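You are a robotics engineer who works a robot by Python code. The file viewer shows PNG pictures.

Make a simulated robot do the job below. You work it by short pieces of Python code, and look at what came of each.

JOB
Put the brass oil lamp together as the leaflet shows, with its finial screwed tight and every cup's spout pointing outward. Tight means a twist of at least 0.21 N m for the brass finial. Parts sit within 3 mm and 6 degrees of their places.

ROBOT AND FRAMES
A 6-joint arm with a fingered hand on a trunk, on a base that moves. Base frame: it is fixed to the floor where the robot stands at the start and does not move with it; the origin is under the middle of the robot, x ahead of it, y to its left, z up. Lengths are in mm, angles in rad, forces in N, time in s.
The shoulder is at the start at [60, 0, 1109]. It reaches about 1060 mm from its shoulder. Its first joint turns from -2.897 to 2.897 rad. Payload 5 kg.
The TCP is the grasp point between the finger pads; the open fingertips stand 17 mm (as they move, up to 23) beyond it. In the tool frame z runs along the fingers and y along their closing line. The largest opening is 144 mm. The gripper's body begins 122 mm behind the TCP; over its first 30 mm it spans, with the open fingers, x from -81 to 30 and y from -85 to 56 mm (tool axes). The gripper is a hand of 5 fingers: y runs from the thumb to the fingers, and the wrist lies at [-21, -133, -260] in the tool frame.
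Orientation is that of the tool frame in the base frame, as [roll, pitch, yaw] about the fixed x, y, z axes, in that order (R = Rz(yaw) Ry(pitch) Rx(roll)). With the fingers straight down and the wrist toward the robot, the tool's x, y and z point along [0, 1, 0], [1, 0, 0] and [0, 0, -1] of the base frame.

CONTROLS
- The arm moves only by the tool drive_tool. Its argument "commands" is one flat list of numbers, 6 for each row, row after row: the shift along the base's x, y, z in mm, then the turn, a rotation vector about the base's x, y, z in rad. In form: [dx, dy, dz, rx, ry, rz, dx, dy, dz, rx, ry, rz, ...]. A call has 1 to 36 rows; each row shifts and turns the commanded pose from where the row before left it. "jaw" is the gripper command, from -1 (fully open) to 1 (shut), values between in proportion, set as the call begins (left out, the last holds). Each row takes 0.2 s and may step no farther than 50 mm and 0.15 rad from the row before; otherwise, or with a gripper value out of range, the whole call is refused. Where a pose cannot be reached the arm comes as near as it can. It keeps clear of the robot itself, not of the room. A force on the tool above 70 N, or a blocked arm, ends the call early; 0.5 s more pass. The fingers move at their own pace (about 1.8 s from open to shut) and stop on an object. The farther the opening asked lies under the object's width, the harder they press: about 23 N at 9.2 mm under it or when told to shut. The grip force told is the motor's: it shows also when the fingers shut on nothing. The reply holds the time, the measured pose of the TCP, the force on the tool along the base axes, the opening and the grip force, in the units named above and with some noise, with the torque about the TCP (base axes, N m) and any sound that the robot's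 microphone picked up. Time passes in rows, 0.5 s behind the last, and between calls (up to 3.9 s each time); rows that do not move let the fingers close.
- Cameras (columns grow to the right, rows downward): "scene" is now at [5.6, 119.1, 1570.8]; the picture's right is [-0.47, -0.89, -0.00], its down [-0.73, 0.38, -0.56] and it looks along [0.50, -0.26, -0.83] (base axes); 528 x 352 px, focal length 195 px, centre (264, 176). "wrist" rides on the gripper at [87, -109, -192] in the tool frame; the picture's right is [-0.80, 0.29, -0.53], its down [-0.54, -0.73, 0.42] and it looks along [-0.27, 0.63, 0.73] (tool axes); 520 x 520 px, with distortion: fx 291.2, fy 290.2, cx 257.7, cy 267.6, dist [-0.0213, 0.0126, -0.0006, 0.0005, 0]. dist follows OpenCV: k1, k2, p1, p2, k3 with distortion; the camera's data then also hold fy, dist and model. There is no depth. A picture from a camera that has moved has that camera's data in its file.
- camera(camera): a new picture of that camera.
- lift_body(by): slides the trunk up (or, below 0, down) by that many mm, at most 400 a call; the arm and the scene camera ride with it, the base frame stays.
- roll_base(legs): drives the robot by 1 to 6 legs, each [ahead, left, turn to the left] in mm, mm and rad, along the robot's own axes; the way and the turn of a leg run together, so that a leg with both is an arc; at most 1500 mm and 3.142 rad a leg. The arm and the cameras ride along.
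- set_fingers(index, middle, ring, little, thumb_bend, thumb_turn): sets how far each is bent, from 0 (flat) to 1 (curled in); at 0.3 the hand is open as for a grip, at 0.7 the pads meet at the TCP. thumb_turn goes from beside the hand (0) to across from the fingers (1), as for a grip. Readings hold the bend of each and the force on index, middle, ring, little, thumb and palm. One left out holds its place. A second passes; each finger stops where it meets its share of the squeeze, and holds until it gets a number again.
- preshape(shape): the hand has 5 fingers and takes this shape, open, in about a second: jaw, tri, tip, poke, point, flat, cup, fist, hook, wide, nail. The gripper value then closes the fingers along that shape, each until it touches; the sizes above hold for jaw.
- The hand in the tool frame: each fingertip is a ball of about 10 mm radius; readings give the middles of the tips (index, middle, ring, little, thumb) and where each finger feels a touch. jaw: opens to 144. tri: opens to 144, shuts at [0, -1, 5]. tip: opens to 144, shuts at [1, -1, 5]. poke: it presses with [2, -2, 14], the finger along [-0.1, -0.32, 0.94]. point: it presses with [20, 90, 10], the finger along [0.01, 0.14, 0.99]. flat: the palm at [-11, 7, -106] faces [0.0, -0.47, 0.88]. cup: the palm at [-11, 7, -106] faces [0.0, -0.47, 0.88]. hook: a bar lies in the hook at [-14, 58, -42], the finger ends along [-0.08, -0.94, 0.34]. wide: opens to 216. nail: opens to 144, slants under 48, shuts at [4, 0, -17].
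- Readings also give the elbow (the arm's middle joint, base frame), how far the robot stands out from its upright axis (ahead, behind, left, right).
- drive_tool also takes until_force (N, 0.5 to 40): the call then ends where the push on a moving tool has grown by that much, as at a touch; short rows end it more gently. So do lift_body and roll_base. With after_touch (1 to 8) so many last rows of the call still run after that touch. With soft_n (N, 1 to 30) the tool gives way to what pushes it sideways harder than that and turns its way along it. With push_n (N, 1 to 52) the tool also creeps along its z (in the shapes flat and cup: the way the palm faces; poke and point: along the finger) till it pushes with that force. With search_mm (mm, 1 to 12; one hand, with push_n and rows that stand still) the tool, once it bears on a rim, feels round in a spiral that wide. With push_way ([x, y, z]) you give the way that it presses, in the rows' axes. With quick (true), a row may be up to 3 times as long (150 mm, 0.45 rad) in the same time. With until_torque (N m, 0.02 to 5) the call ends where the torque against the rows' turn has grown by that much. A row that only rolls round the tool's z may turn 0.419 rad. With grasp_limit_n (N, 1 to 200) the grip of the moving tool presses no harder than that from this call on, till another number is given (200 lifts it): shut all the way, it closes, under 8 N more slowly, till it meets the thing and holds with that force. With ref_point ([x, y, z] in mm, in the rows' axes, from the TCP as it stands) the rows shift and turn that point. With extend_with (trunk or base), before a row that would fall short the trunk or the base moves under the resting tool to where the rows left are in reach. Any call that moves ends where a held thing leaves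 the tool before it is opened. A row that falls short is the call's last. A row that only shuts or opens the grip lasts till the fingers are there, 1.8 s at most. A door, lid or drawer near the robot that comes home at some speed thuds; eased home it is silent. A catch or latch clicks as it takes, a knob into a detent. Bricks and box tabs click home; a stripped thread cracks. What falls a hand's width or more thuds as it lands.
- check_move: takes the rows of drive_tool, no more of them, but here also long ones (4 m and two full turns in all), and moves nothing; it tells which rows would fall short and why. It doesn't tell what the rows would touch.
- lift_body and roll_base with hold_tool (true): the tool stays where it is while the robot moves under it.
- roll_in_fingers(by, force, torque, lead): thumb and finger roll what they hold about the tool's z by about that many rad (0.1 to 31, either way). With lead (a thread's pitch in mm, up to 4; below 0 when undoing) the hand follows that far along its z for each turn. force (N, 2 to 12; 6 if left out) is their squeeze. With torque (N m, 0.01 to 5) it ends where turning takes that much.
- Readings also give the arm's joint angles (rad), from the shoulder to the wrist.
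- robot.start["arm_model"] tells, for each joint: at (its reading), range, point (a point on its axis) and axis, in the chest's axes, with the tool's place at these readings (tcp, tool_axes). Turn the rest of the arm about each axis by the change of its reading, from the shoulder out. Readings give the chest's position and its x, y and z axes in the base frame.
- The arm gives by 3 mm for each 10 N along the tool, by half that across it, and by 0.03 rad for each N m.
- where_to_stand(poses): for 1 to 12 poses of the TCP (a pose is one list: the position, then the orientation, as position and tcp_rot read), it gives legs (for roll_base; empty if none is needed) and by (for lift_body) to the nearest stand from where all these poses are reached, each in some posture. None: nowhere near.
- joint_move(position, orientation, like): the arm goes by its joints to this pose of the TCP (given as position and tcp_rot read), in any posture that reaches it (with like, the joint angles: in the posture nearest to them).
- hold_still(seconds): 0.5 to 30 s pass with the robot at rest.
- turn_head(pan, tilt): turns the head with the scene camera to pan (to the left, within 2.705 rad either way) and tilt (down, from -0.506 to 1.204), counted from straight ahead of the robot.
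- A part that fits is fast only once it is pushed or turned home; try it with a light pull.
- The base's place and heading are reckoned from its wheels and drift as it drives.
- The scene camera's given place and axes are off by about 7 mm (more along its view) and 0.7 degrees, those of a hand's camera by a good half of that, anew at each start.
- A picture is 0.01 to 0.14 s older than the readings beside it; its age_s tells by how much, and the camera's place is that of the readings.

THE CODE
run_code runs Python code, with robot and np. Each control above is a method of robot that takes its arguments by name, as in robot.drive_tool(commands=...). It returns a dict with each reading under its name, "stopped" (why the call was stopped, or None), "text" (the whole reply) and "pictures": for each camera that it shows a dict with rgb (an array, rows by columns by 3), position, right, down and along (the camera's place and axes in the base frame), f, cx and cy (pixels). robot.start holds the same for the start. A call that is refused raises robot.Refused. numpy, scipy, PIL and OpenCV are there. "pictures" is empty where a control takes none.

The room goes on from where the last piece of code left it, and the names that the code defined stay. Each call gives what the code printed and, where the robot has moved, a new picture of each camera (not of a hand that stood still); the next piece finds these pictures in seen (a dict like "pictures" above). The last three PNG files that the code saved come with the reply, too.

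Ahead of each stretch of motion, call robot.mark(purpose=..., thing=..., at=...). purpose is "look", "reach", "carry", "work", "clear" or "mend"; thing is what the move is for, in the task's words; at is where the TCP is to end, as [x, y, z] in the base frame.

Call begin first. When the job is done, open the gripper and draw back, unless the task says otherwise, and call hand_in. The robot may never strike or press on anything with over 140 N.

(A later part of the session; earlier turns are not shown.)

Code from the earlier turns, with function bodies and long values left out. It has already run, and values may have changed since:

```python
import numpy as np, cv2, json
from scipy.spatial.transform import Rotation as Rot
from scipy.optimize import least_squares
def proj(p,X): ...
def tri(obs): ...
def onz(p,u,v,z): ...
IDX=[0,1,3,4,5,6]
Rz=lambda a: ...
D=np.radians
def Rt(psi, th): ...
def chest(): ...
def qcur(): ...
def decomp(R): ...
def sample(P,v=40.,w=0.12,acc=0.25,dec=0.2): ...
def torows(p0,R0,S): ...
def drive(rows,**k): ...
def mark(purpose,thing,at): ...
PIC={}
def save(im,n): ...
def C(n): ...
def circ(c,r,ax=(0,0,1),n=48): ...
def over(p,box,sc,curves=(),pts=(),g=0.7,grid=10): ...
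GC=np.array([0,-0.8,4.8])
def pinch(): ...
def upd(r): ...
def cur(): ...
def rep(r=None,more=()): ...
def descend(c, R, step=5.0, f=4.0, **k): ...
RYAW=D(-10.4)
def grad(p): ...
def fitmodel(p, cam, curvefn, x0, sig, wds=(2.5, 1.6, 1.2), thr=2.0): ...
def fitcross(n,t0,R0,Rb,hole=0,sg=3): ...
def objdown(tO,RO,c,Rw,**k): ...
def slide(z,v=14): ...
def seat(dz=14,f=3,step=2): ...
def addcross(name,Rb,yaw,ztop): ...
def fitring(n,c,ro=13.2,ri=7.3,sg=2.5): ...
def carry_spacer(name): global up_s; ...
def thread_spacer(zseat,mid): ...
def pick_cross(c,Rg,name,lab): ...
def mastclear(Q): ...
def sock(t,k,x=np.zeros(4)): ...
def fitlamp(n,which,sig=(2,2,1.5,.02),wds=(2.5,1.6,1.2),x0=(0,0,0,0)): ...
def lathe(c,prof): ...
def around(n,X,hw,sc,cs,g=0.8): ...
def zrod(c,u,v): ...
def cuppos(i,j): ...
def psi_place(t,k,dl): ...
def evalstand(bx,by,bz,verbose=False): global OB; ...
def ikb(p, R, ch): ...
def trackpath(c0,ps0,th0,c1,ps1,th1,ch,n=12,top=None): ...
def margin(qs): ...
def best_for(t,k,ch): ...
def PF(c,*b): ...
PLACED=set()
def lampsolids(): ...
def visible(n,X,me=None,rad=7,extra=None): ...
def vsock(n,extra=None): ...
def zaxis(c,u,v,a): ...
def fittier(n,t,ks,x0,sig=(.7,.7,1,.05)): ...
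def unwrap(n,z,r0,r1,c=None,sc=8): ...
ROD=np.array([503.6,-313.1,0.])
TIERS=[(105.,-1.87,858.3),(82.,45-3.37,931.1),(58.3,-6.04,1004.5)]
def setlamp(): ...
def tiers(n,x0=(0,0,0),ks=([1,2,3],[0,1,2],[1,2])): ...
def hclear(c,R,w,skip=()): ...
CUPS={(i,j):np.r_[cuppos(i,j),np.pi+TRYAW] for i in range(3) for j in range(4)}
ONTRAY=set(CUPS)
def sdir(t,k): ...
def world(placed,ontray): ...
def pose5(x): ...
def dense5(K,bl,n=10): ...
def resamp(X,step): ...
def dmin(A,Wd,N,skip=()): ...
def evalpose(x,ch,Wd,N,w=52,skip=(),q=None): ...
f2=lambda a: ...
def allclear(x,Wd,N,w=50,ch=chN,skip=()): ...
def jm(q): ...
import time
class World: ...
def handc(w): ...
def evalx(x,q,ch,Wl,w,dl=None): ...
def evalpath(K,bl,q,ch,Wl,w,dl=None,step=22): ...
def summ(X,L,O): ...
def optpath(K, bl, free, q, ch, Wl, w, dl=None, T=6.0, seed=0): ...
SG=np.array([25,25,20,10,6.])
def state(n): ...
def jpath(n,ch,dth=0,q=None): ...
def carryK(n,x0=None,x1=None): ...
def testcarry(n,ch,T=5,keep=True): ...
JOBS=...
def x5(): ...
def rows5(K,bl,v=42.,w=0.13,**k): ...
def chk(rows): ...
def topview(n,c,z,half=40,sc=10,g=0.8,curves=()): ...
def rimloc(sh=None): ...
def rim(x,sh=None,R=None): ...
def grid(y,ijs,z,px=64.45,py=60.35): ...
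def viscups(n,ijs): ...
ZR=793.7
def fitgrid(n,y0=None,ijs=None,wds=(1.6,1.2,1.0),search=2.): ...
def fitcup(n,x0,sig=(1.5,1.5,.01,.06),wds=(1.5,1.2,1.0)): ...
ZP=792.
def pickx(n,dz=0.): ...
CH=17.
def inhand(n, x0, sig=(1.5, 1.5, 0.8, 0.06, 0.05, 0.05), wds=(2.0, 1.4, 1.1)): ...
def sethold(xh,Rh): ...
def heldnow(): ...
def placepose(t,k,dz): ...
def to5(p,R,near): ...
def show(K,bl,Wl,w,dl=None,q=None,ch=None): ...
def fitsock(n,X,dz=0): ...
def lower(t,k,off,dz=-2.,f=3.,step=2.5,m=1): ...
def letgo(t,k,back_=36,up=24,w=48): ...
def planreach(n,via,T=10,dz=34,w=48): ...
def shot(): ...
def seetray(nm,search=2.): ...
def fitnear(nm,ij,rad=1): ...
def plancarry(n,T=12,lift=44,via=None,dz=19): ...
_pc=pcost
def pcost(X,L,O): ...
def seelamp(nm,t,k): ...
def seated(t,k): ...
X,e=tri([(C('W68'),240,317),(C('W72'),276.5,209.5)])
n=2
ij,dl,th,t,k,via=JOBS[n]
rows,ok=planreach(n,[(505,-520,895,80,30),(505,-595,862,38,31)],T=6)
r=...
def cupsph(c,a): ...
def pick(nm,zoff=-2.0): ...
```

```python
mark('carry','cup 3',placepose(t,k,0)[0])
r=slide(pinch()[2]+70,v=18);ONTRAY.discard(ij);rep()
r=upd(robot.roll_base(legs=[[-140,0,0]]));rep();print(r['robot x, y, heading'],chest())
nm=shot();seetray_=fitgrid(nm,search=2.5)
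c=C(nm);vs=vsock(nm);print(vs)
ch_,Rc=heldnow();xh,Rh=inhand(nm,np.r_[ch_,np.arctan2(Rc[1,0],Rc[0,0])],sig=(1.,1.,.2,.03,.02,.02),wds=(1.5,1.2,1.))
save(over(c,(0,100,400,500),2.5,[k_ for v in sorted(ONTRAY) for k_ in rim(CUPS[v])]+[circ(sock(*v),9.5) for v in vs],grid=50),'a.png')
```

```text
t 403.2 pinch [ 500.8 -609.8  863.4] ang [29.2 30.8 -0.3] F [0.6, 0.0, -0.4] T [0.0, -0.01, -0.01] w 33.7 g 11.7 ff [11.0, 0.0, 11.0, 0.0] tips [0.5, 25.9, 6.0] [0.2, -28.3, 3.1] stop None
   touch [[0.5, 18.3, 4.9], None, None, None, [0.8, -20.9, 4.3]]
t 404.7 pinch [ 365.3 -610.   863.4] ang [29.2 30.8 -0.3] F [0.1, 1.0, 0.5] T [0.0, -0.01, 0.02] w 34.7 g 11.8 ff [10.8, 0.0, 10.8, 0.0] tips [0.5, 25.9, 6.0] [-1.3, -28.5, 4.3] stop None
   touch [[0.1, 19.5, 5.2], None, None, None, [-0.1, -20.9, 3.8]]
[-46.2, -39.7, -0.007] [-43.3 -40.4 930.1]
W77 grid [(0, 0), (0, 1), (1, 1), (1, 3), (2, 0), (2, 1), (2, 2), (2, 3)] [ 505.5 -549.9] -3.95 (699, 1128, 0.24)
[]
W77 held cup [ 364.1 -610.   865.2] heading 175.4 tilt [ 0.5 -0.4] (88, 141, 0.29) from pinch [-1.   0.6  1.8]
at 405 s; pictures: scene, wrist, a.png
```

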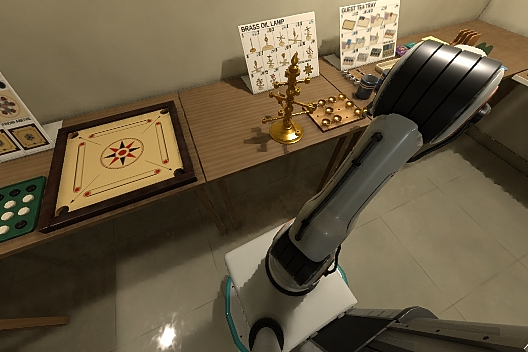

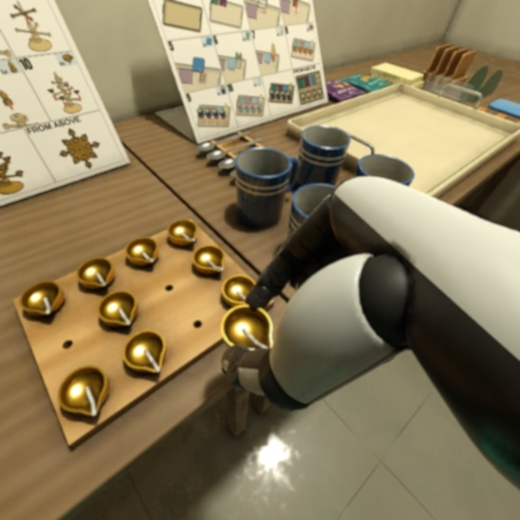

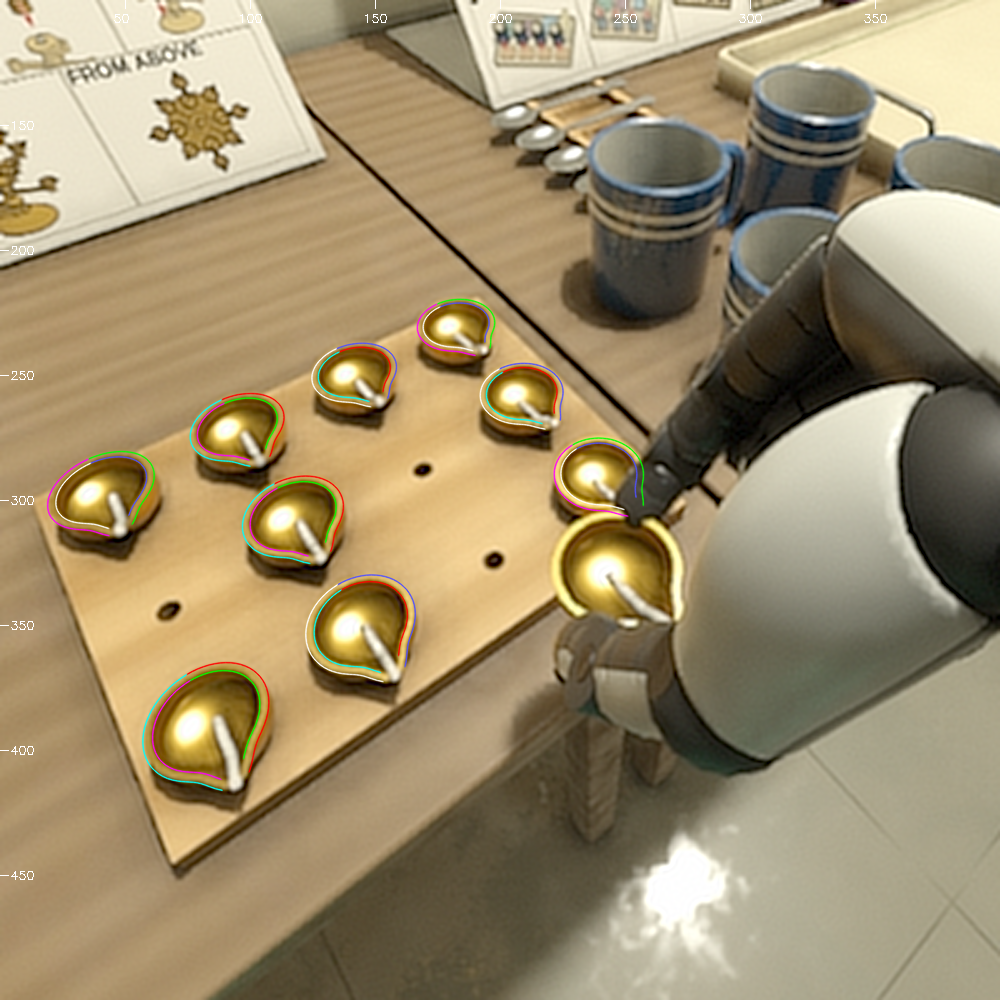

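```python
def plancarry2(n,via,T=12,dz=19):
    ij,dl,th,t,k,v0=JOBS[n]
    Wl=World(PLACED,ONTRAY-{ij},(f'arm{t}{k}',));x0=x5();x1=to5(*placepose(t,k,dz),via[-1][3])
    K=[x0]+[np.array(v,float) for v in via]+[x1];bl=[0]+[80]*(len(via)-1)+[30,0]
    K,b,it=optpath(K,bl,{i+1:SG*(1 if i<len(via)-1 else .5) for i in range(len(via))},qcur(),chest(),Wl,40,dl,T=T);print(it,round(b));show(K,bl,Wl,40,dl)
    X,L,O=evalpath(K,bl,qcur(),chest(),Wl,40,dl,step=8)
    ok=min(o['hand'][0] for o in O)>7 and min(o['cup'][0] for o in O)>3.5 and min(o['arm'][0] for o in O)>18 and min(o['jm'] for o in O)>0.08 and max(o['e'] for o in O)<1 and min(o['mast'] for o in O)>15
    p0,R0=cur();P=[pose5(x) for x in dense5(K,bl,14)];P[0]=(p0,R0);S=sample(P,42.,0.13);S[-1]=placepose(t,k,dz)
    rows=torows(p0,R0,S);print(len(rows),'ok',ok,'min hand %.0f cup %.0f'%(min(o['hand'][0] for o in O),min(o['cup'][0] for o in O)));return rows,ok
rows,ok=plancarry2(2,[(345,-520,885,2,14),(328,-300,897,-45,18),(452,-170,897,-58,28)],T=18)
chk(rows)
```

```text
180 983
[[365, -610, 863, 29, 31], [348, -535, 922, 19, 13], [329, -320, 897, -18, -3], [445, -173, 891, -56, 27], [523, -211, 893, -68, 31]]
L 565 hand 14 sock11@26/26, tip 19 sock11@25/26, arm 108 sock22@13/26, cup 5 sock01@26/26, leaf 315 leaf@26/26, jm 0.31 e 0.0 mast 53 dq 0.28 qend [-0.04  0.41  1.57 -1.34  2.08  2.37]
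78/63/256/71 115/101/253/86 130/111/228/99 116/120/189/111 83/94/154/102 57/77/127/80 44/68/111/70 47/45/108/50 51/41/118/30 39/37/140/35 44/43/157/35 48/46/178/43 24/25/166/31 13/23/153/5 13/23/153/5
20 ok True min hand 14 cup 5
check: every row is in reach
fingertips at the last pose, as now bent (base frame): [[498.0, -221.0, 892.0], [504.0, -157.0, 963.0], [498.0, -133.0, 958.0], [493.0, -115.0, 955.0], [549.0, -198.0, 893.0]]
at 405 s; pictures: scene, wrist
```

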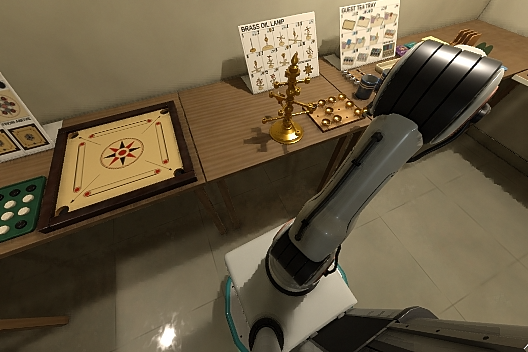

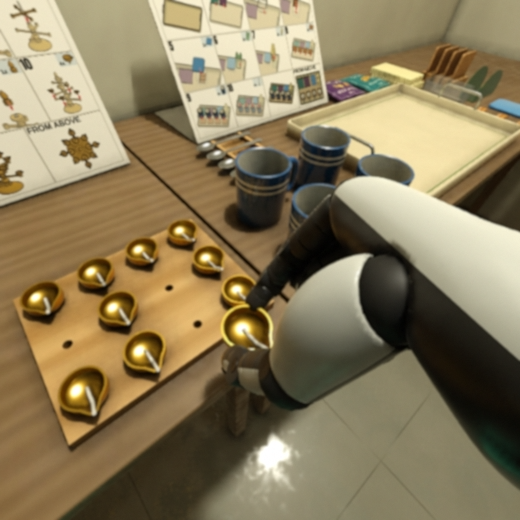

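```python
def pcost(X,L,O):
    c=_pc(X,L,O)+0.5*np.linalg.norm(np.diff(X[:,:3],axis=0),axis=1).sum()
    if 'cup' in O[0]:c+=0.04*((X[:,4]-X[0,4])**2).sum()
    return c
rows,ok=plancarry2(2,[(345,-520,895,8,16),(325,-315,900,-35,16),(447,-168,897,-57,28)],T=18)
if ok:
    r=drive(rows);rep();print(qcur()[IDX],chest());rs=seelamp(shot(),t,k)
```

```text
179 1133
[[365, -610, 863, 29, 31], [360, -511, 921, 14, 18], [352, -312, 917, -27, 11], [426, -174, 900, -59, 32], [523, -211, 893, -68, 31]]
L 557 hand 14 sock11@26/26, tip 17 sock11@25/26, arm 126 sock22@13/26, cup 5 sock01@26/26, leaf 315 leaf@26/26, jm 0.24 e 0.0 mast 27 dq 0.31 qend [-0.04  0.41  1.57 -1.34  2.08  2.37]
78/63/256/71 111/94/249/79 123/102/222/90 108/111/190/103 79/79/158/89 59/57/135/62 56/54/125/49 52/49/127/48 47/48/141/32 38/35/166/39 52/45/183/36 53/47/190/39 22/21/168/32 13/23/153/5 13/23/153/5
19 ok True min hand 14 cup 5
t 409.2 pinch [ 522.6 -208.6  891.8] ang [-67.8  31.   -0.2] F [-0.2, -0.3, -1.4] T [-0.01, -0.04, 0.0] w 34.7 g 11.8 ff [10.5, 0.0, 10.4, 0.0] tips [0.5, 25.9, 6.0] [-1.3, -28.5, 4.3] stop None
   touch [[-0.4, 18.5, 4.6], None, None, None, [0.6, -21.8, 4.6]]
[-0.049  0.424  1.559 -1.351  2.091  2.368] [-45.1 -40.6 929.3]
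  (1, 0) [-1.38  2.77] 3.92 (58, 62, 0.34) dxy/dz [0.24 0.76] dist 217.0
  (1, 1) [-1.43  3.09] 3.47 (61, 62, 0.35) dxy/dz [0.91 0.62] dist 253.0
  (1, 3) [-1.51  2.43] 3.48 (57, 62, 0.43) dxy/dz [0.38 1.43] dist 303.0
  (2, 0) [-2.59 -0.03] 3.65 (54, 62, 0.5) dxy/dz [0.54 1.95] dist 218.0
  (2, 1) [-2.79  1.32] 3.77 (58, 62, 0.34) dxy/dz [0.99 1.22] dist 180.0
  (2, 2) [-3.33  1.18] 3.27 (59, 62, 0.51) dxy/dz [1.71 1.66] dist 250.0
  cup (0, 0) [ 0.32 -0.29] 2.0 (71, 141, 0.45) dxy/dz [0.03 0.86]
  cup (0, 3) [1.45 0.96] 0.7 (71, 141, 0.43) dxy/dz [0.57 1.23]
W78 held cup [ 522.9 -207.9  893.7] heading 79.8 tilt [-0.5 -0.3] (71, 141, 0.32) from pinch [-0.5  0.6  2. ]
  held model [ 522.9 -207.9  893.7] over socket [-0.9  2.2 35.2]
at 409 s; pictures: scene, wrist, a.png
```

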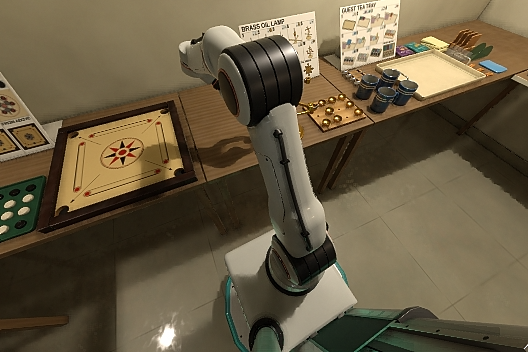

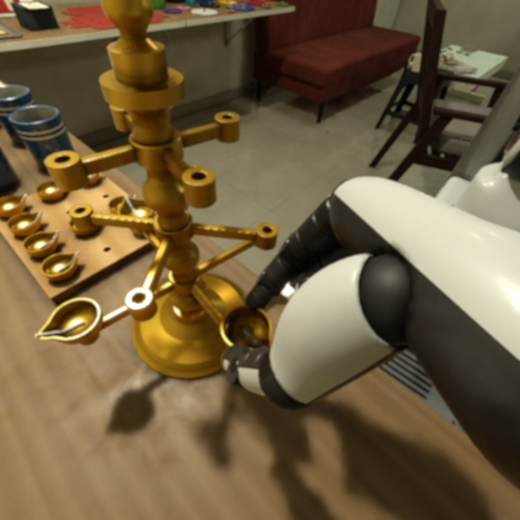

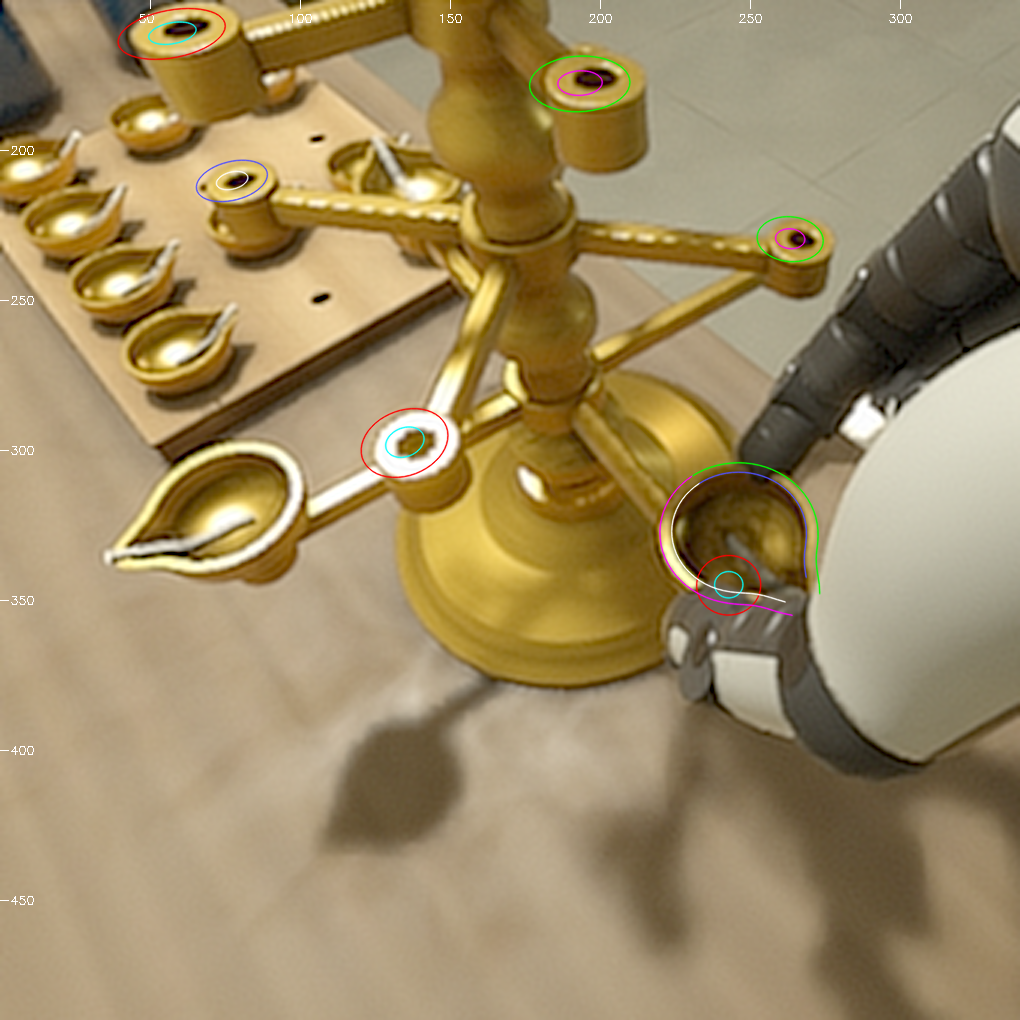

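```python
OBS={}
def fitsock2(nm,X,c0=(0,0),rng=(-2,0,2)):
    best=None
    for d in [(a,b) for a in rng for b in rng]:
        f=lambda y:[circ([y[0],y[1],X[2]],9.4,n=40),circ([y[0],y[1],X[2]],y[2],n=20)]
        x,st=fitmodel(PIC[nm],C(nm),f,[X[0]+c0[0]+d[0],X[1]+c0[1]+d[1],4.0],np.array([3,3,.5]),(2.2,1.5,1.1),1.)
        sc=st[0]/(st[2]+.15)
        if best is None or sc>best[0]:best=(sc,x,st)
    return best[1],best[2]
def fitcup2(nm,v,c0=(0,0)):
    X=sock(*v)+[0,0,CH];best=None
    for d in [(a,b) for a in(-1.5,0,1.5) for b in(-1.5,0,1.5)]:
        x,st=fitmodel(PIC[nm],C(nm),rim,np.r_[X+[c0[0]+d[0],c0[1]+d[1],0],sdir(*v)],np.array([3,3,.01,.06]),(1.5,1.2,1.));sc=st[0]/(st[2]+.15)
        if best is None or sc>best[0]:best=(sc,x,st)
    return best[1],best[2]
def observe(nm,placed,c0=(0,0),skip=(),held=False):
    global PLACED
    sv=set(PLACED);PLACED.clear();PLACED.update(placed);c=C(nm);L=[]
    ex_=[(pinch_of(nm),pinch_of(nm),24)] if held else None
    for v in vsock(nm,ex_):
        if v in skip:continue
        X=sock(*v);x,st=fitsock2(nm,X,c0)
        if st[0]>=44 and st[2]<0.56:L.append(('s',v,proj(c,[x[0],x[1],X[2]])[0],st))
    for v in sorted(placed):
        X=sock(*v)+[0,0,CH]
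        if visible(nm,X,v,rad=20,extra=ex_):
            x,st=fitcup2(nm,v,c0)
            if st[0]>=88 and st[2]<0.45:L.append(('c',v,proj(c,x[:3])[0],st,np.degrees(x[3]-sdir(*v))))
    PLACED.clear();PLACED.update(sv);OBS[nm]=L;return L
def pinch_of(nm): p,R=PIC[nm]['tcp'];return p+R@GC
t0=time.time()
for nm,pl,c0,h in(('W61',set(),(0,0),0),('W66',set(),(0,0),1),('W67',set(),(0,0),1),('W68',{(0,0)},(0,0),0),('W69',{(0,0)},(0,0),0),('W70',{(0,0)},(0,0),0),('W72',{(0,0)},(0,0),1),('W73',{(0,0),(0,3)},(0,0),0),('W78',{(0,0),(0,3)},(-1.5,2.5),1)):
    L=observe(nm,pl,c0,held=h);print(nm,[(o[0],o[1],o[3][0],o[3][2]) for o in L])
print(time.time()-t0)
```

```text
W61 [('s', (0, 0), 57, 0.14), ('s', (0, 1), 62, 0.19), ('s', (0, 2), 57, 0.29), ('s', (0, 3), 62, 0.4), ('s', (1, 0), 58, 0.27), ('s', (1, 1), 60, 0.35), ('s', (1, 2), 56, 0.25), ('s', (2, 0), 49, 0.27), ('s', (2, 1), 56, 0.28), ('s', (2, 2), 54, 0.37)]
W66 [('s', (0, 1), 51, 0.29), ('s', (1, 3), 54, 0.23), ('s', (2, 0), 53, 0.43)]
W67 [('s', (0, 1), 52, 0.34), ('s', (1, 3), 53, 0.22), ('s', (2, 0), 53, 0.51)]
W68 [('s', (0, 1), 45, 0.31), ('s', (1, 0), 45, 0.37), ('s', (1, 3), 45, 0.29), ('s', (2, 0), 53, 0.41)]
W69 [('s', (0, 3), 57, 0.39)]
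W70 [('s', (0, 3), 59, 0.31)]
W72 [('s', (0, 2), 46, 0.42), ('s', (1, 1), 50, 0.45), ('s', (1, 2), 46, 0.38), ('s', (1, 3), 55, 0.38), ('s', (2, 0), 45, 0.34), ('s', (2, 2), 45, 0.47), ('s', (2, 3), 44, 0.46)]
W73 [('s', (0, 2), 47, 0.42), ('s', (1, 0), 44, 0.31), ('s', (1, 1), 50, 0.4), ('s', (1, 3), 51, 0.39), ('s', (2, 3), 46, 0.41), ('c', (0, 3), 97, 0.31)]
W78 [('s', (1, 0), 58, 0.29), ('s', (1, 1), 60, 0.33), ('s', (1, 3), 57, 0.44), ('s', (2, 0), 50, 0.49), ('s', (2, 1), 58, 0.36), ('c', (0, 0), 132, 0.35)]
16.12650489807129
at 409 s; pictures: none, as the robot has not moved
```

```python
GRP={nm:0 for nm in OBS};GRP['W78']=1
def modelpt(y,kind,v):
    t_,k_=v;Rb,a0,z=TIERS[t_];return ROD+[y[0],y[1],0]+Rz(RYAW+D(a0)+y[2+t_]+k_*np.pi/2)@[Rb+y[5+t_],0,z+y[8+t_]+(CH+y[11] if kind=='c' else 0)]
def bundle(show_=True):
    nms=[k_ for k_ in OBS if OBS[k_]];ng=max(GRP.values())
    def pts(y,i,nm):
        o=y[12+2*ng+6*i:][:6];g=GRP[nm];off=o[:3]+(np.r_[y[12+2*(g-1):][:2],0] if g else 0);cp=C(nm)['position']
        return off,lambda X:(X+off-pinch_of(nm))@Rot.from_rotvec(o[3:]).as_matrix().T+pinch_of(nm)
    cams={nm:C(nm) for nm in nms}
    def f(y):
        rs=[y[:2]/2,y[2:5]/.02,y[5:8]/.6,y[8:11]/1.,y[11:12]/1.,y[12:12+2*ng]/5]
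        for i,nm in enumerate(nms):
            o=y[12+2*ng+6*i:][:6];rs+=[o[:3]/.9,o[3:]/.003];off,T=pts(y,i,nm)
            U=proj(cams[nm],T(np.array([modelpt(y,ob[0],ob[1]) for ob in OBS[nm]])));rs.append(((U-np.array([ob[2] for ob in OBS[nm]]))/0.35).ravel())
        return np.concatenate(rs)
    o=least_squares(f,np.zeros(12+2*ng+6*len(nms)),loss='soft_l1');y=o.x
    if show_:print('rod',y[:2].round(2),'yaw',np.degrees(y[2:5]).round(2),'R',y[5:8].round(2),'z',y[8:11].round(2),'CH',y[11].round(2),'stands',y[12:12+2*ng].round(2),'cost',round(o.cost,1),len(o.fun))
    return y,{nm:pts(y,i,nm)[1] for i,nm in enumerate(nms)}
y,TT=bundle()
for nm in TT:print(nm,[(TT[nm](modelpt(y,'s',v)[None])[0]-sock(*v)).round(1).tolist() for v in((0,0),(0,1),(0,3))])
print('held W67',[-0.2,0.8,17.],'held W72 at seat',[0.3,0.7,16.7])
```

```text
rod [0.19 0.53] yaw [ 0.08 -0.04 -0.34] R [ 0.    0.04 -0.32] z [-0.93  0.04  1.12] CH 1.24 stands [-1.55  2.54] cost 22.7 150
W61 [[0.2, -0.9, -0.5], [0.0, -1.0, -1.1], [0.3, -1.1, -0.4]]
W66 [[0.7, 0.4, -0.2], [0.4, 0.2, -0.6], [0.8, 0.1, -0.2]]
W67 [[0.7, 0.2, -0.3], [0.4, -0.0, -0.5], [1.0, -0.1, -0.4]]
W68 [[1.0, 0.7, -1.9], [0.5, 0.4, -1.7], [1.3, 0.2, -1.4]]
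W69 [[-1.7, 0.7, -1.2], [-2.0, 0.5, -1.2], [-1.6, 0.4, -1.2]]
W70 [[0.2, 1.2, -1.0], [0.0, 1.1, -1.1], [0.3, 1.0, -1.0]]
W72 [[0.7, 1.5, -1.5], [0.6, 1.4, -1.5], [0.7, 1.4, -1.4]]
W73 [[-0.2, 0.6, -1.2], [-0.2, 0.6, -1.4], [-0.2, 0.6, -1.0]]
W78 [[-1.4, 3.2, -0.6], [-1.6, 3.1, -0.7], [-1.4, 3.1, -0.5]]
held W67 [-0.2, 0.8, 17.0] held W72 at seat [0.3, 0.7, 16.7]
at 409 s; pictures: none, as the robot has not moved
```

```python
def finish(t,k,off):
    r=lower(t,k,np.array(off))
    if r['stopped'] and seated(t,k):
        hs=heldnow()[0]-sock(t,k);PLACED.add((t,k));setlamp();letgo(t,k)
        nm=shot();xs,st=fitcup2(nm,(t,k),hs[:2]);print('placed',(t,k),'spout error',np.degrees(xs[3]-sdir(t,k)).round(1),(xs[:3]-sock(t,k)).round(1),st)
        save(over(C(nm),(130,230,310,390),5,rim(xs),g=0.6,grid=20),'a.png');return True
    print('NOT SEATED');shot();return False
finish(t,k,[-1.6,3.1])
```

```text
t 411.3 pinch [ 523.6 -208.2  874. ] ang [-67.4  31.2  -0.4] F [0.0, 0.8, 1.4] T [0.0, -0.01, 0.01] w 35.2 g 12.5 ff [10.7, 0.0, 11.0, 0.0] tips [0.5, 25.9, 6.0] [0.0, -28.7, 4.0] stop None
   touch [[0.4, 18.7, 5.8], None, None, None, [-0.2, -21.1, 3.6]]
rim over socket [ 0.1  2.6 17.4]
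NOT SEATED
at 411 s; pictures: scene, wrist
```

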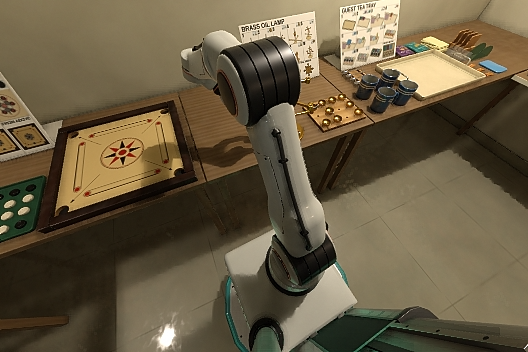

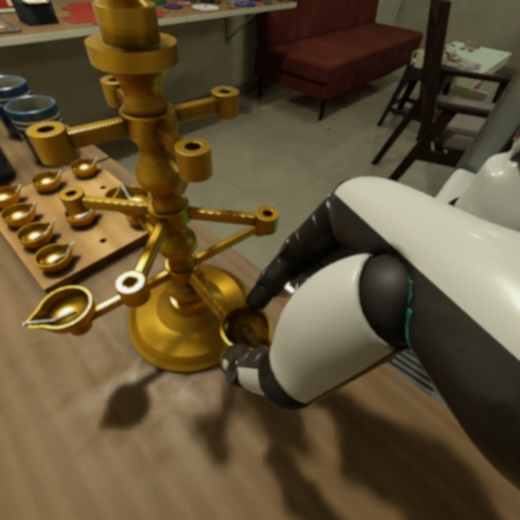

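```python
def release(t,k):
    hs=heldnow()[0]-sock(t,k);PLACED.add((t,k));setlamp();letgo(t,k)
    nm=shot();xs,st=fitcup2(nm,(t,k),hs[:2]);print('placed',(t,k),'spout error',np.degrees(xs[3]-sdir(t,k)).round(1),(xs[:3]-sock(t,k)).round(1),st)
    save(over(C(nm),(130,230,310,390),5,rim(xs),g=0.6,grid=20),'a.png');return nm
nm=release(t,k)
observe(nm,set(PLACED),(-1.5,3));GRP[nm]=1
# move the model into the present stand's frame
y,TT=bundle()
ROD=ROD+np.r_[y[:2]+y[12:14],0]
for t_ in range(3):TIERS[t_]=(TIERS[t_][0]+y[5+t_],TIERS[t_][1]+np.degrees(y[2+t_]),TIERS[t_][2]+y[8+t_])
CH=CH+y[11];GRP={k_:1-v for k_,v in GRP.items()};setlamp();print(ROD,TIERS,CH)
def seated(t,k):
    h=(heldnow()[0]-sock(t,k))[2];return h<CH+2.6
def finish(t,k,off):
    r=lower(t,k,np.array(off),dz=-3)
    if (r['stopped'] or r['wrist_force'][2]>0.6) and seated(t,k):return release(t,k)
    print('NOT SEATED');shot();return False
```

```text
[[524, -208, 874, -67, 31], [521, -203, 885, -67, 31], [510, -175, 898, -67, 31]]
L 45 hand 13 sock11@0/3, tip 28 sock11@1/3, arm 152 sock21@0/3, leaf 305 leaf@0/3, jm 0.57 e 0.0 mast 107 dq 0.04 qend [-0.11  0.38  1.6  -1.34  2.13  2.4 ]
12/32/152 30/32/175 42/41/188
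t 414.6 pinch [ 507.9 -175.1  896.8] ang [-67.7  30.9   0.1] F [0.7, -0.6, -0.3] T [0.01, 0.03, 0.01] w 48.6 g 0.0 ff [0.0, 0.0, 0.1, 0.0] tips [0.1, 34.4, 5.9] [-0.9, -36.0, 4.0] stop None
placed (0, 1) spout error -0.0 [-0.7  1.9 17. ] (115, 141, 0.31)
rod [0.16 0.48] yaw [ 0.05 -0.   -0.29] R [-0.06  0.06 -0.31] z [-0.9   0.04  1.07] CH 0.87 stands [-1.28  1.98] cost 24.8 172
[ 502.487 -310.636    0.   ] [(np.float64(104.94125385929573), np.float64(-0.659540941121922), np.float64(857.5969929243166)), (np.float64(82.05771858083405), np.float64(43.8465322977571), np.float64(931.3372309851471)), (np.float64(57.990041459256055), np.float64(-3.6429888204679406), np.float64(1005.6676555316593))] 17.866729221666063
at 415 s; pictures: scene, wrist, a.png
```

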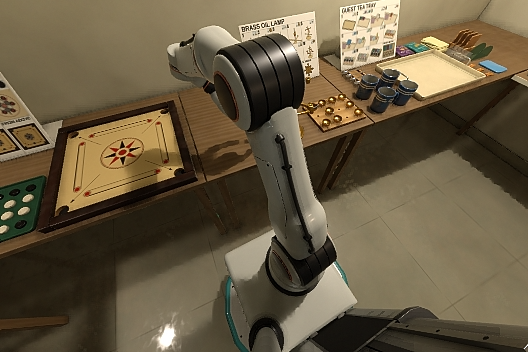

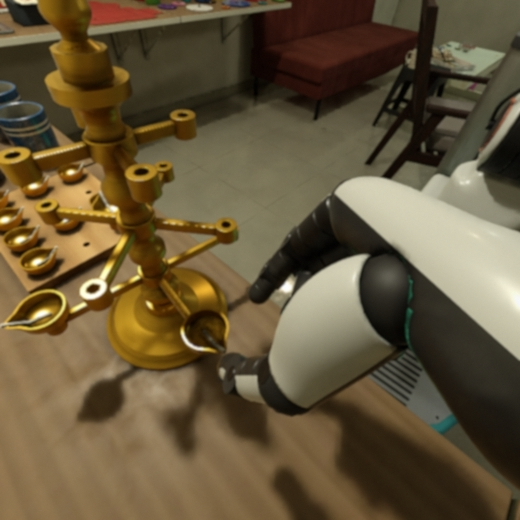

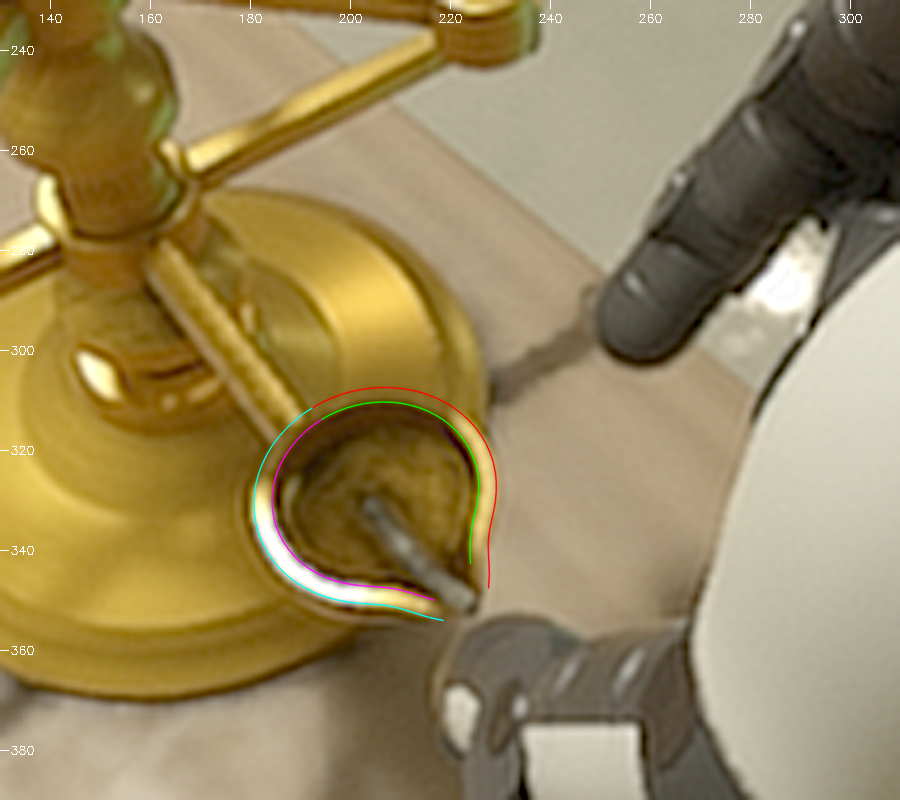

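```python
n=3;ij=(0,1);Wl=World(PLACED,ONTRAY,('tray01',));Wp=World(PLACED,set(),('sock02','arm02'))
for th_ in(24,26,28,30):
  for dl_ in(-30,-28,-26,-24):
    x=np.r_[CUPS[ij][:2],ZP,-3.9+dl_,th_];q,e=ikb(*pose5(x),chest());o=[evalx(x+[0,0,dz,0,0],q,chest(),Wl,47) for dz in(0,17,34,50)]
    xp_=np.r_[sock(0,2)+[0,0,35],psi_place(0,2,dl_),th_];q,e=ikb(*pose5(xp_),chest());o2=evalx(xp_,q,chest(),Wp,40);o3=evalx(xp_-[0,0,19,0,0],q,chest(),Wp,48)
    print(th_,dl_,'tip',f2(o[0]['tip']),'hand',f2(o[0]['hand']),'arm',[f2(a['arm']) for a in o],'| place',f2(o2['hand']),f2(o3['hand']),round(o2['jm'],2),round(o2['mast']))
```

```text
24 -30 tip 2 tray00 hand 5 tray00 arm ['24 sock22', '29 sock23', '34 sock23', '40 sock23'] | place 16 sock11 9 sock11 0.39 70
24 -28 tip 1 tray00 hand 4 tray00 arm ['27 sock12', '35 sock23', '40 sock23', '45 sock23'] | place 18 sock11 11 sock11 0.37 65
24 -26 tip 0 tray00 hand 4 tray00 arm ['30 sock12', '39 sock22', '45 sock23', '50 sock23'] | place 19 sock11 13 sock11 0.36 60
24 -24 tip -0 tray00 hand 3 tray00 arm ['33 sock12', '43 sock22', '50 sock23', '55 sock23'] | place 20 sock11 15 sock11 0.34 56
26 -30 tip 2 tray00 hand 4 tray00 arm ['21 sock12', '28 sock22', '37 sock22', '42 sock23'] | place 17 sock11 11 sock11 0.37 66
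26 -28 tip 1 tray00 hand 4 tray00 arm ['25 sock12', '33 sock22', '41 sock22', '47 sock23'] | place 18 sock11 13 sock11 0.35 61
26 -26 tip 0 tray00 hand 3 tray00 arm ['28 sock12', '38 sock22', '46 sock22', '53 sock23'] | place 20 sock11 15 sock11 0.33 57
26 -24 tip -1 tray00 hand 3 tray00 arm ['32 sock12', '42 sock12', '51 sock22', '58 sock23'] | place 21 sock11 17 sock11 0.32 53
28 -30 tip 2 tray00 hand 4 tray00 arm ['19 sock12', '27 sock22', '35 sock22', '45 sock22'] | place 17 sock11 12 sock11 0.34 63
28 -28 tip 1 tray00 hand 3 tray00 arm ['23 sock12', '32 sock22', '40 sock22', '49 sock22'] | place 19 sock11 15 sock11 0.32 58
28 -26 tip -0 tray00 hand 3 tray00 arm ['27 sock12', '37 sock12', '45 sock22', '54 sock22'] | place 20 sock11 17 sock11 0.31 54
28 -24 tip -1 tray00 hand 3 tray00 arm ['31 sock12', '40 sock12', '50 sock22', '59 sock22'] | place 22 sock11 19 sock11 0.29 50
30 -30 tip 1 tray00 hand 3 tray00 arm ['18 sock12', '26 sock22', '33 sock22', '43 sock22'] | place 18 sock11 14 sock11 0.32 60
30 -28 tip 0 tray00 hand 3 tray00 arm ['22 sock12', '32 sock12', '39 sock22', '48 sock22'] | place 20 sock11 17 sock11 0.3 56
30 -26 tip -0 tray00 hand 3 tray00 arm ['26 sock12', '35 sock12', '45 sock22', '53 sock22'] | place 21 sock11 19 sock11 0.28 52
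30 -24 tip -1 tray00 hand 2 tray00 arm ['31 sock12', '40 sock12', '50 sock12', '58 sock22'] | place 23 sock11 21 sock11 0.26 48
at 415 s; pictures: none, as the robot has not moved
```

```python
JOBS[3]=((0,1),-30,25,0,2,[(400,-545,850,-38,27),(340,-446,872,-45,29),(368,-345,893,-42,26)])
n=3;ij,dl,th,t,k,via=JOBS[n]
rows,ok=planreach(n,[(400,-170,900,-60,28),(320,-330,890,-45,25),(390,-530,850,-36,25)],T=16)
if ok:
    mark('reach','cup 4',pose5(pickx(n))[0]);r=drive(rows);rep();seetray(shot())
```

```text
221 823
[[508, -175, 897, -68, 31], [407, -183, 892, -48, 29], [323, -395, 911, -41, 27], [402, -521, 852, -30, 24], [442, -546, 826, -34, 25]]
L 513 hand 20 cup03@24/24, tip 15 cup01@0/24, arm 36 sock23@24/24, leaf 340 leaf@0/24, jm 0.25 e 0.0 mast 30 dq 0.13 qend [ 0.69  0.31  1.86 -1.21  0.87  2.06]
31/14/184 38/28/182 55/50/184 43/39/177 39/39/159 52/36/137 56/47/123 52/52/109 44/58/94 38/69/80 48/59/72 40/40/60 19/25/35 19/25/35
16 ok True
t 418.3 pinch [ 442.  -548.6  826.5] ang [-34.   24.6   0.1] F [-0.6, -0.1, 1.4] T [0.01, 0.05, 0.04] w 48.6 g 0.0 ff [0.0, 0.0, 0.0, 0.0] tips [0.1, 34.4, 5.9] [-0.9, -36.0, 4.0] stop None
W81 grid [(0, 3), (1, 1), (1, 3), (2, 0), (2, 1), (2, 2), (2, 3)] [ 507.5 -550.5] -4.02 (672, 987, 0.42)
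at 418 s; pictures: scene, wrist, a.png
```

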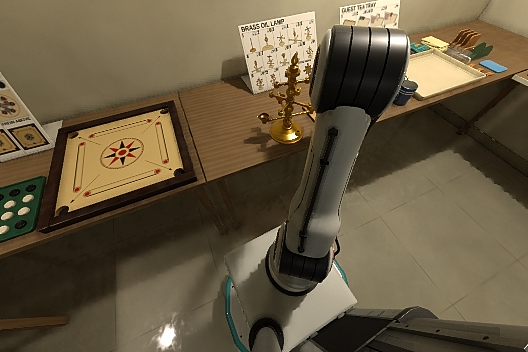

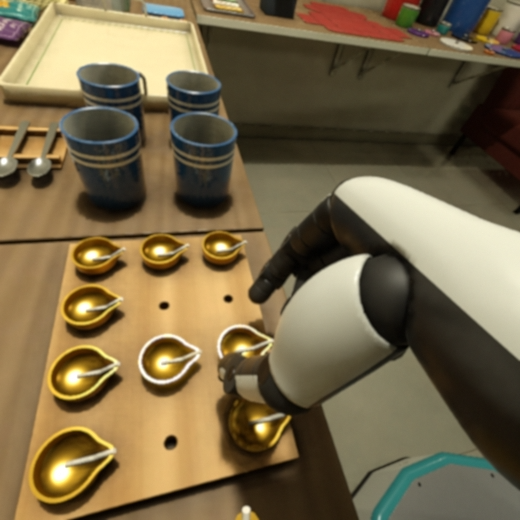

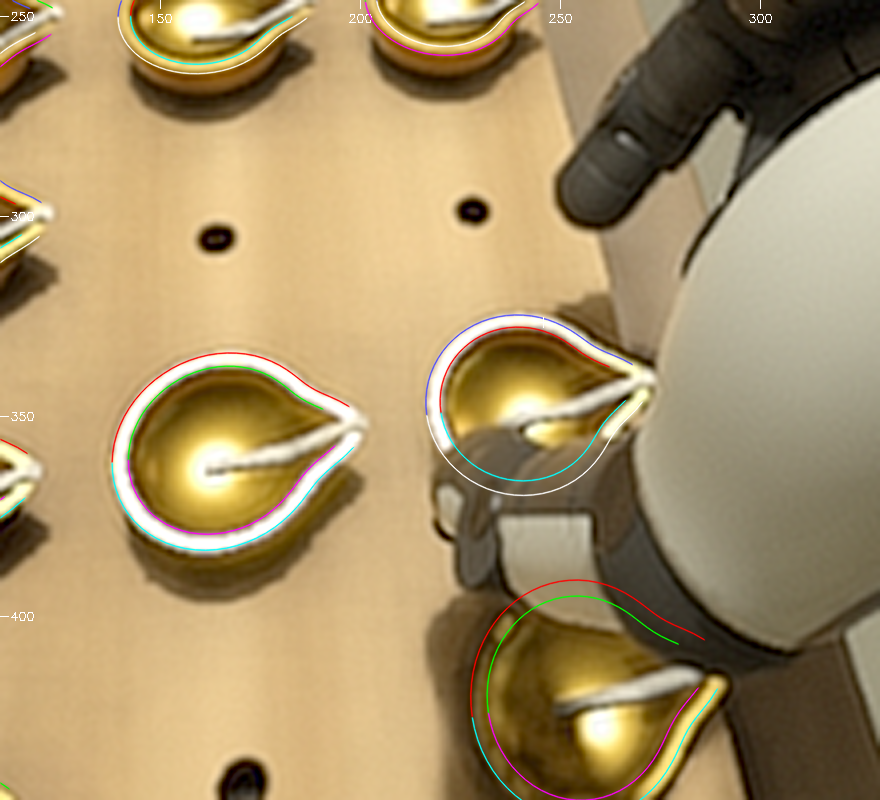

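```python
o=[evalx(pickx(n,dz),qcur(),chest(),World(PLACED,set()),48) for dz in(34,25,17,8,0)];print([(f2(a['hand']),f2(a['arm'])) for a in o])
def pick(nm,zoff=-2.0,side=0.):
    ij,dl,th=JOBS[n][:3];xc=fitnear(nm,ij);ps=xc[3]-np.pi+D(dl)
    R=Rt(ps,D(th));r=descend(xc[:3]+Rz(ps)@[0,side,zoff],R,step=5,f=3.5,m=2);rep()
    if r['stopped']:return False
    nm=shot();xc=fitnear(nm,ij);off=Rz(-D(x5()[3]))@(xc[:3]-pinch());print('cup from pinch',off.round(2))
    if abs(off[0])>2.2 or abs(off[1])>2.8 or not(0<off[2]<4):return False
    r=drive(np.zeros((6,6)),jaw=1.0,grasp_limit_n=12);rep()
    nm=shot();xc=fitnear(nm,ij);xh,Rh=inhand(nm,xc,sig=(1.5,1.5,.3,.03,.015,.015),wds=(1.6,1.2,1.0));sethold(xh,Rz(xh[3]))
    save(over(C(nm),(190,260,310,390),6,rim(xh,R=Rh),pts=[pinch()],grid=20),'a.png')
    return 32<r['width']<42 and r['finger forces'][0]>7
if min(a['hand'][0] for a in o)>10:
    ok=pick('W81',side=-0.6);print(ok)
    if ok:rows,ok=plancarry(n,T=12)
```

```text
[('19 cup03', '34 sock23'), ('18 cup03', '31 sock23'), ('19 cup03', '29 sock23'), ('21 cup03', '25 sock22'), ('22 cup03', '22 sock12')]
W81 near fit [-0.35  0.97  1.52] (297, 423, 0.33)
t 420.7 pinch [ 441.6 -543.4  791.7] ang [-34.   25.1   0.3] F [0.5, 0.1, -0.1] T [0.03, 0.04, 0.0] w 46.3 g 0.0 ff [0.1, 0.0, 0.1, 0.0] tips [0.1, 34.4, 5.9] [-0.9, -35.6, 4.8] stop None
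W82 near fit [-1.98  2.62 -0.04] (254, 423, 0.29)
cup from pinch [-0.01 -0.1   2.01]
t 422.6 pinch [ 441.6 -543.4  791.6] ang [-33.9  25.    0.1] F [0.0, 0.1, 0.3] T [0.01, 0.03, -0.04] w 35.6 g 12.1 ff [10.5, 0.0, 10.6, 0.0] tips [0.9, 27.7, 5.5] [-0.1, -26.6, 4.8] stop None
   mean force [0.14, 0.03, 0.04]
   touch [[1.1, 21.2, 5.5], None, None, None, [0.0, -19.6, 2.4]]
W83 near fit [-1.58  1.16 -2.57] (139, 423, 0.42)
W83 held cup [ 442.2 -543.9  791.3] heading 177.7 tilt [-0.2  1.2] (58, 141, 0.45) from pinch [ 0.8 -0.2 -0.2]
True
189 652
[[442, -543, 792, -34, 25], [442, -543, 844, -34, 25], [406, -522, 844, -40, 22], [335, -433, 871, -37, 31], [377, -347, 887, -35, 23], [399, -290, 895, -43, 25]]
L 352 hand 3 tray00@0/16, tip 0 tray00@0/16, arm 21 sock12@0/16, cup 7 sock02@16/16, leaf 351 leaf@0/16, jm 0.26 e 0.0 mast 53 dq 0.09 qend [ 0.17 -0.11  2.17 -1.24  1.5   2.19]
3/0/20/13 21/33/38/34 35/39/47/37 45/52/56/45 40/78/77/76 41/62/91/83 39/42/90/53 35/22/97/29 15/27/120/7 15/27/120/7
15 ok True min hand 16 cup 6
at 423 s; pictures: scene, wrist, a.png
```

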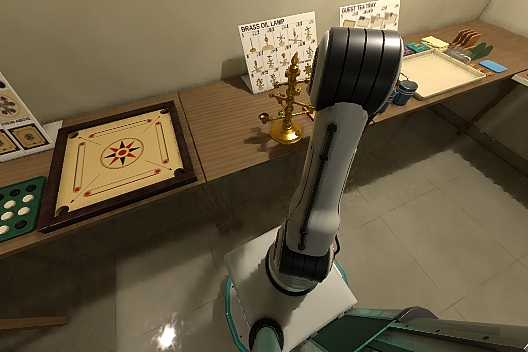

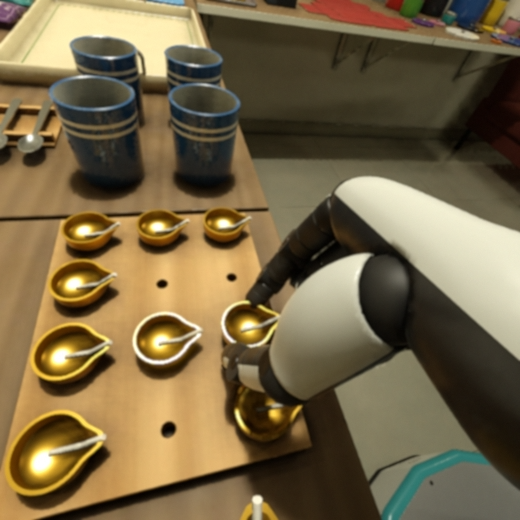

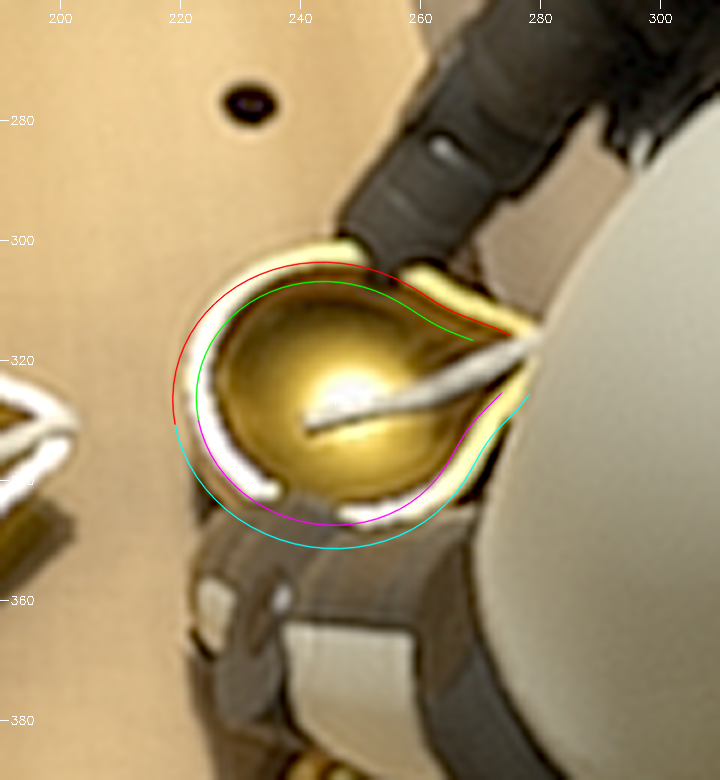

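```python
def fithold(nm,zrel,head):
    c0=pinch_of(nm)+[0,0,zrel];res=[]
    for d in [(a,b) for a in(-2.4,-1.2,0,1.2,2.4) for b in(-2.4,-1.2,0,1.2,2.4)]:
        x,st=fitmodel(PIC[nm],C(nm),rim,np.r_[c0+[d[0],d[1],0],head],np.array([3,3,.05,.02]),(1.4,1.1,1.0));res.append((st[0]/(st[2]+.15),x,st))
    res.sort(key=lambda v:-v[0]);sc,x,st=res[0]
    print(nm,'hold from pinch',(Rz(-D(decomp(PIC[nm]['tcp'][1])[0]))@(x[:3]-pinch_of(nm))).round(2),'heading',np.degrees(x[3]).round(1),st);return x
def fitnear(nm,ij,rad=1):
    ijs=[v for v in sorted(ONTRAY) if abs(v[0]-ij[0])<=rad+1 and abs(v[1]-ij[1])<=rad]
    c=C(nm);ijs=[v for v in ijs if (CUPS[v][:3]-c['position'])@c['along']>60]
    base={v:CUPS[v].copy() for v in ijs};f=lambda y:[k_ for v in ijs for k_ in rim(base[v]+np.r_[y,0])]
    best=None
    for d in [(a,b) for a in(-2,0,2) for b in(-2,0,2)]:
        x,st=fitmodel(PIC[nm],c,f,np.r_[d,0.],np.array([2,2,.5]),(1.5,1.2,1.0))
        if best is None or st[0]/(st[2]+.1)>best[1][0]/(best[1][2]+.1):best=(x,st)
    x,st=best;print(nm,'near fit',x.round(2),st);return CUPS[ij]+np.r_[x,0]
xc=fitnear('W82',ij);xc=fitnear('W83',ij);zr=xc[2]-pinch()[2];print(zr)
xh=fithold('W83',zr,xc[3]);sethold(xh,Rz(xh[3]))
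save(over(C('W83'),(190,260,310,390),6,rim(xh),pts=[pinch()],grid=20),'a.png')
def pick(nm,zoff=-2.0,side=0.):
    ij,dl,th=JOBS[n][:3];xc=fitnear(nm,ij);ps=xc[3]-np.pi+D(dl)
    R=Rt(ps,D(th));r=descend(xc[:3]+Rz(ps)@[0,side,zoff],R,step=5,f=3.5,m=2);rep()
    if r['stopped']:return False
    nm=shot();xc=fitnear(nm,ij);off=Rz(-D(x5()[3]))@(xc[:3]-pinch());print('cup from pinch',off.round(2))
    if abs(off[0])>2.2 or abs(off[1])>2.8 or not(0<off[2]<4):return False
    r=drive(np.zeros((6,6)),jaw=1.0,grasp_limit_n=12);rep()
    nm=shot();xh=fithold(nm,off[2],xc[3]);sethold(xh,Rz(xh[3]))
    save(over(C(nm),(190,260,310,390),6,rim(xh),pts=[pinch()],grid=20),'a.png')
    return 32<r['width']<42 and r['finger forces'][0]>7
rows,ok=plancarry(n,T=8,via=[(406,-522,848,-38,24),(335,-433,875,-38,28),(372,-340,897,-40,25)])
```

```text
W82 near fit [-1.96  3.01  0.81] (617, 846, 0.32)
W83 near fit [-2.07  3.11  0.62] (560, 846, 0.34)
2.764636191444879
W83 hold from pinch [-0.46 -1.73  2.76] heading 178.5 (97, 141, 0.31)
131 647
[[442, -543, 792, -34, 25], [442, -543, 844, -34, 25], [409, -521, 848, -38, 23], [341, -441, 881, -31, 26], [376, -340, 890, -40, 24], [401, -290, 892, -43, 25]]
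L 350 hand 3 tray00@0/16, tip 0 tray00@0/16, arm 21 sock12@0/16, cup 4 sock02@16/16, leaf 351 leaf@0/16, jm 0.30 e 0.0 mast 56 dq 0.10 qend [ 0.17 -0.09  2.16 -1.24  1.51  2.2 ]
3/0/20/13 21/33/38/33 38/42/51/38 46/59/66/48 41/76/86/79 40/55/92/76 37/38/88/50 34/23/96/29 12/27/118/4 12/27/118/4
15 ok True min hand 13 cup 4
at 423 s; pictures: a.png
```

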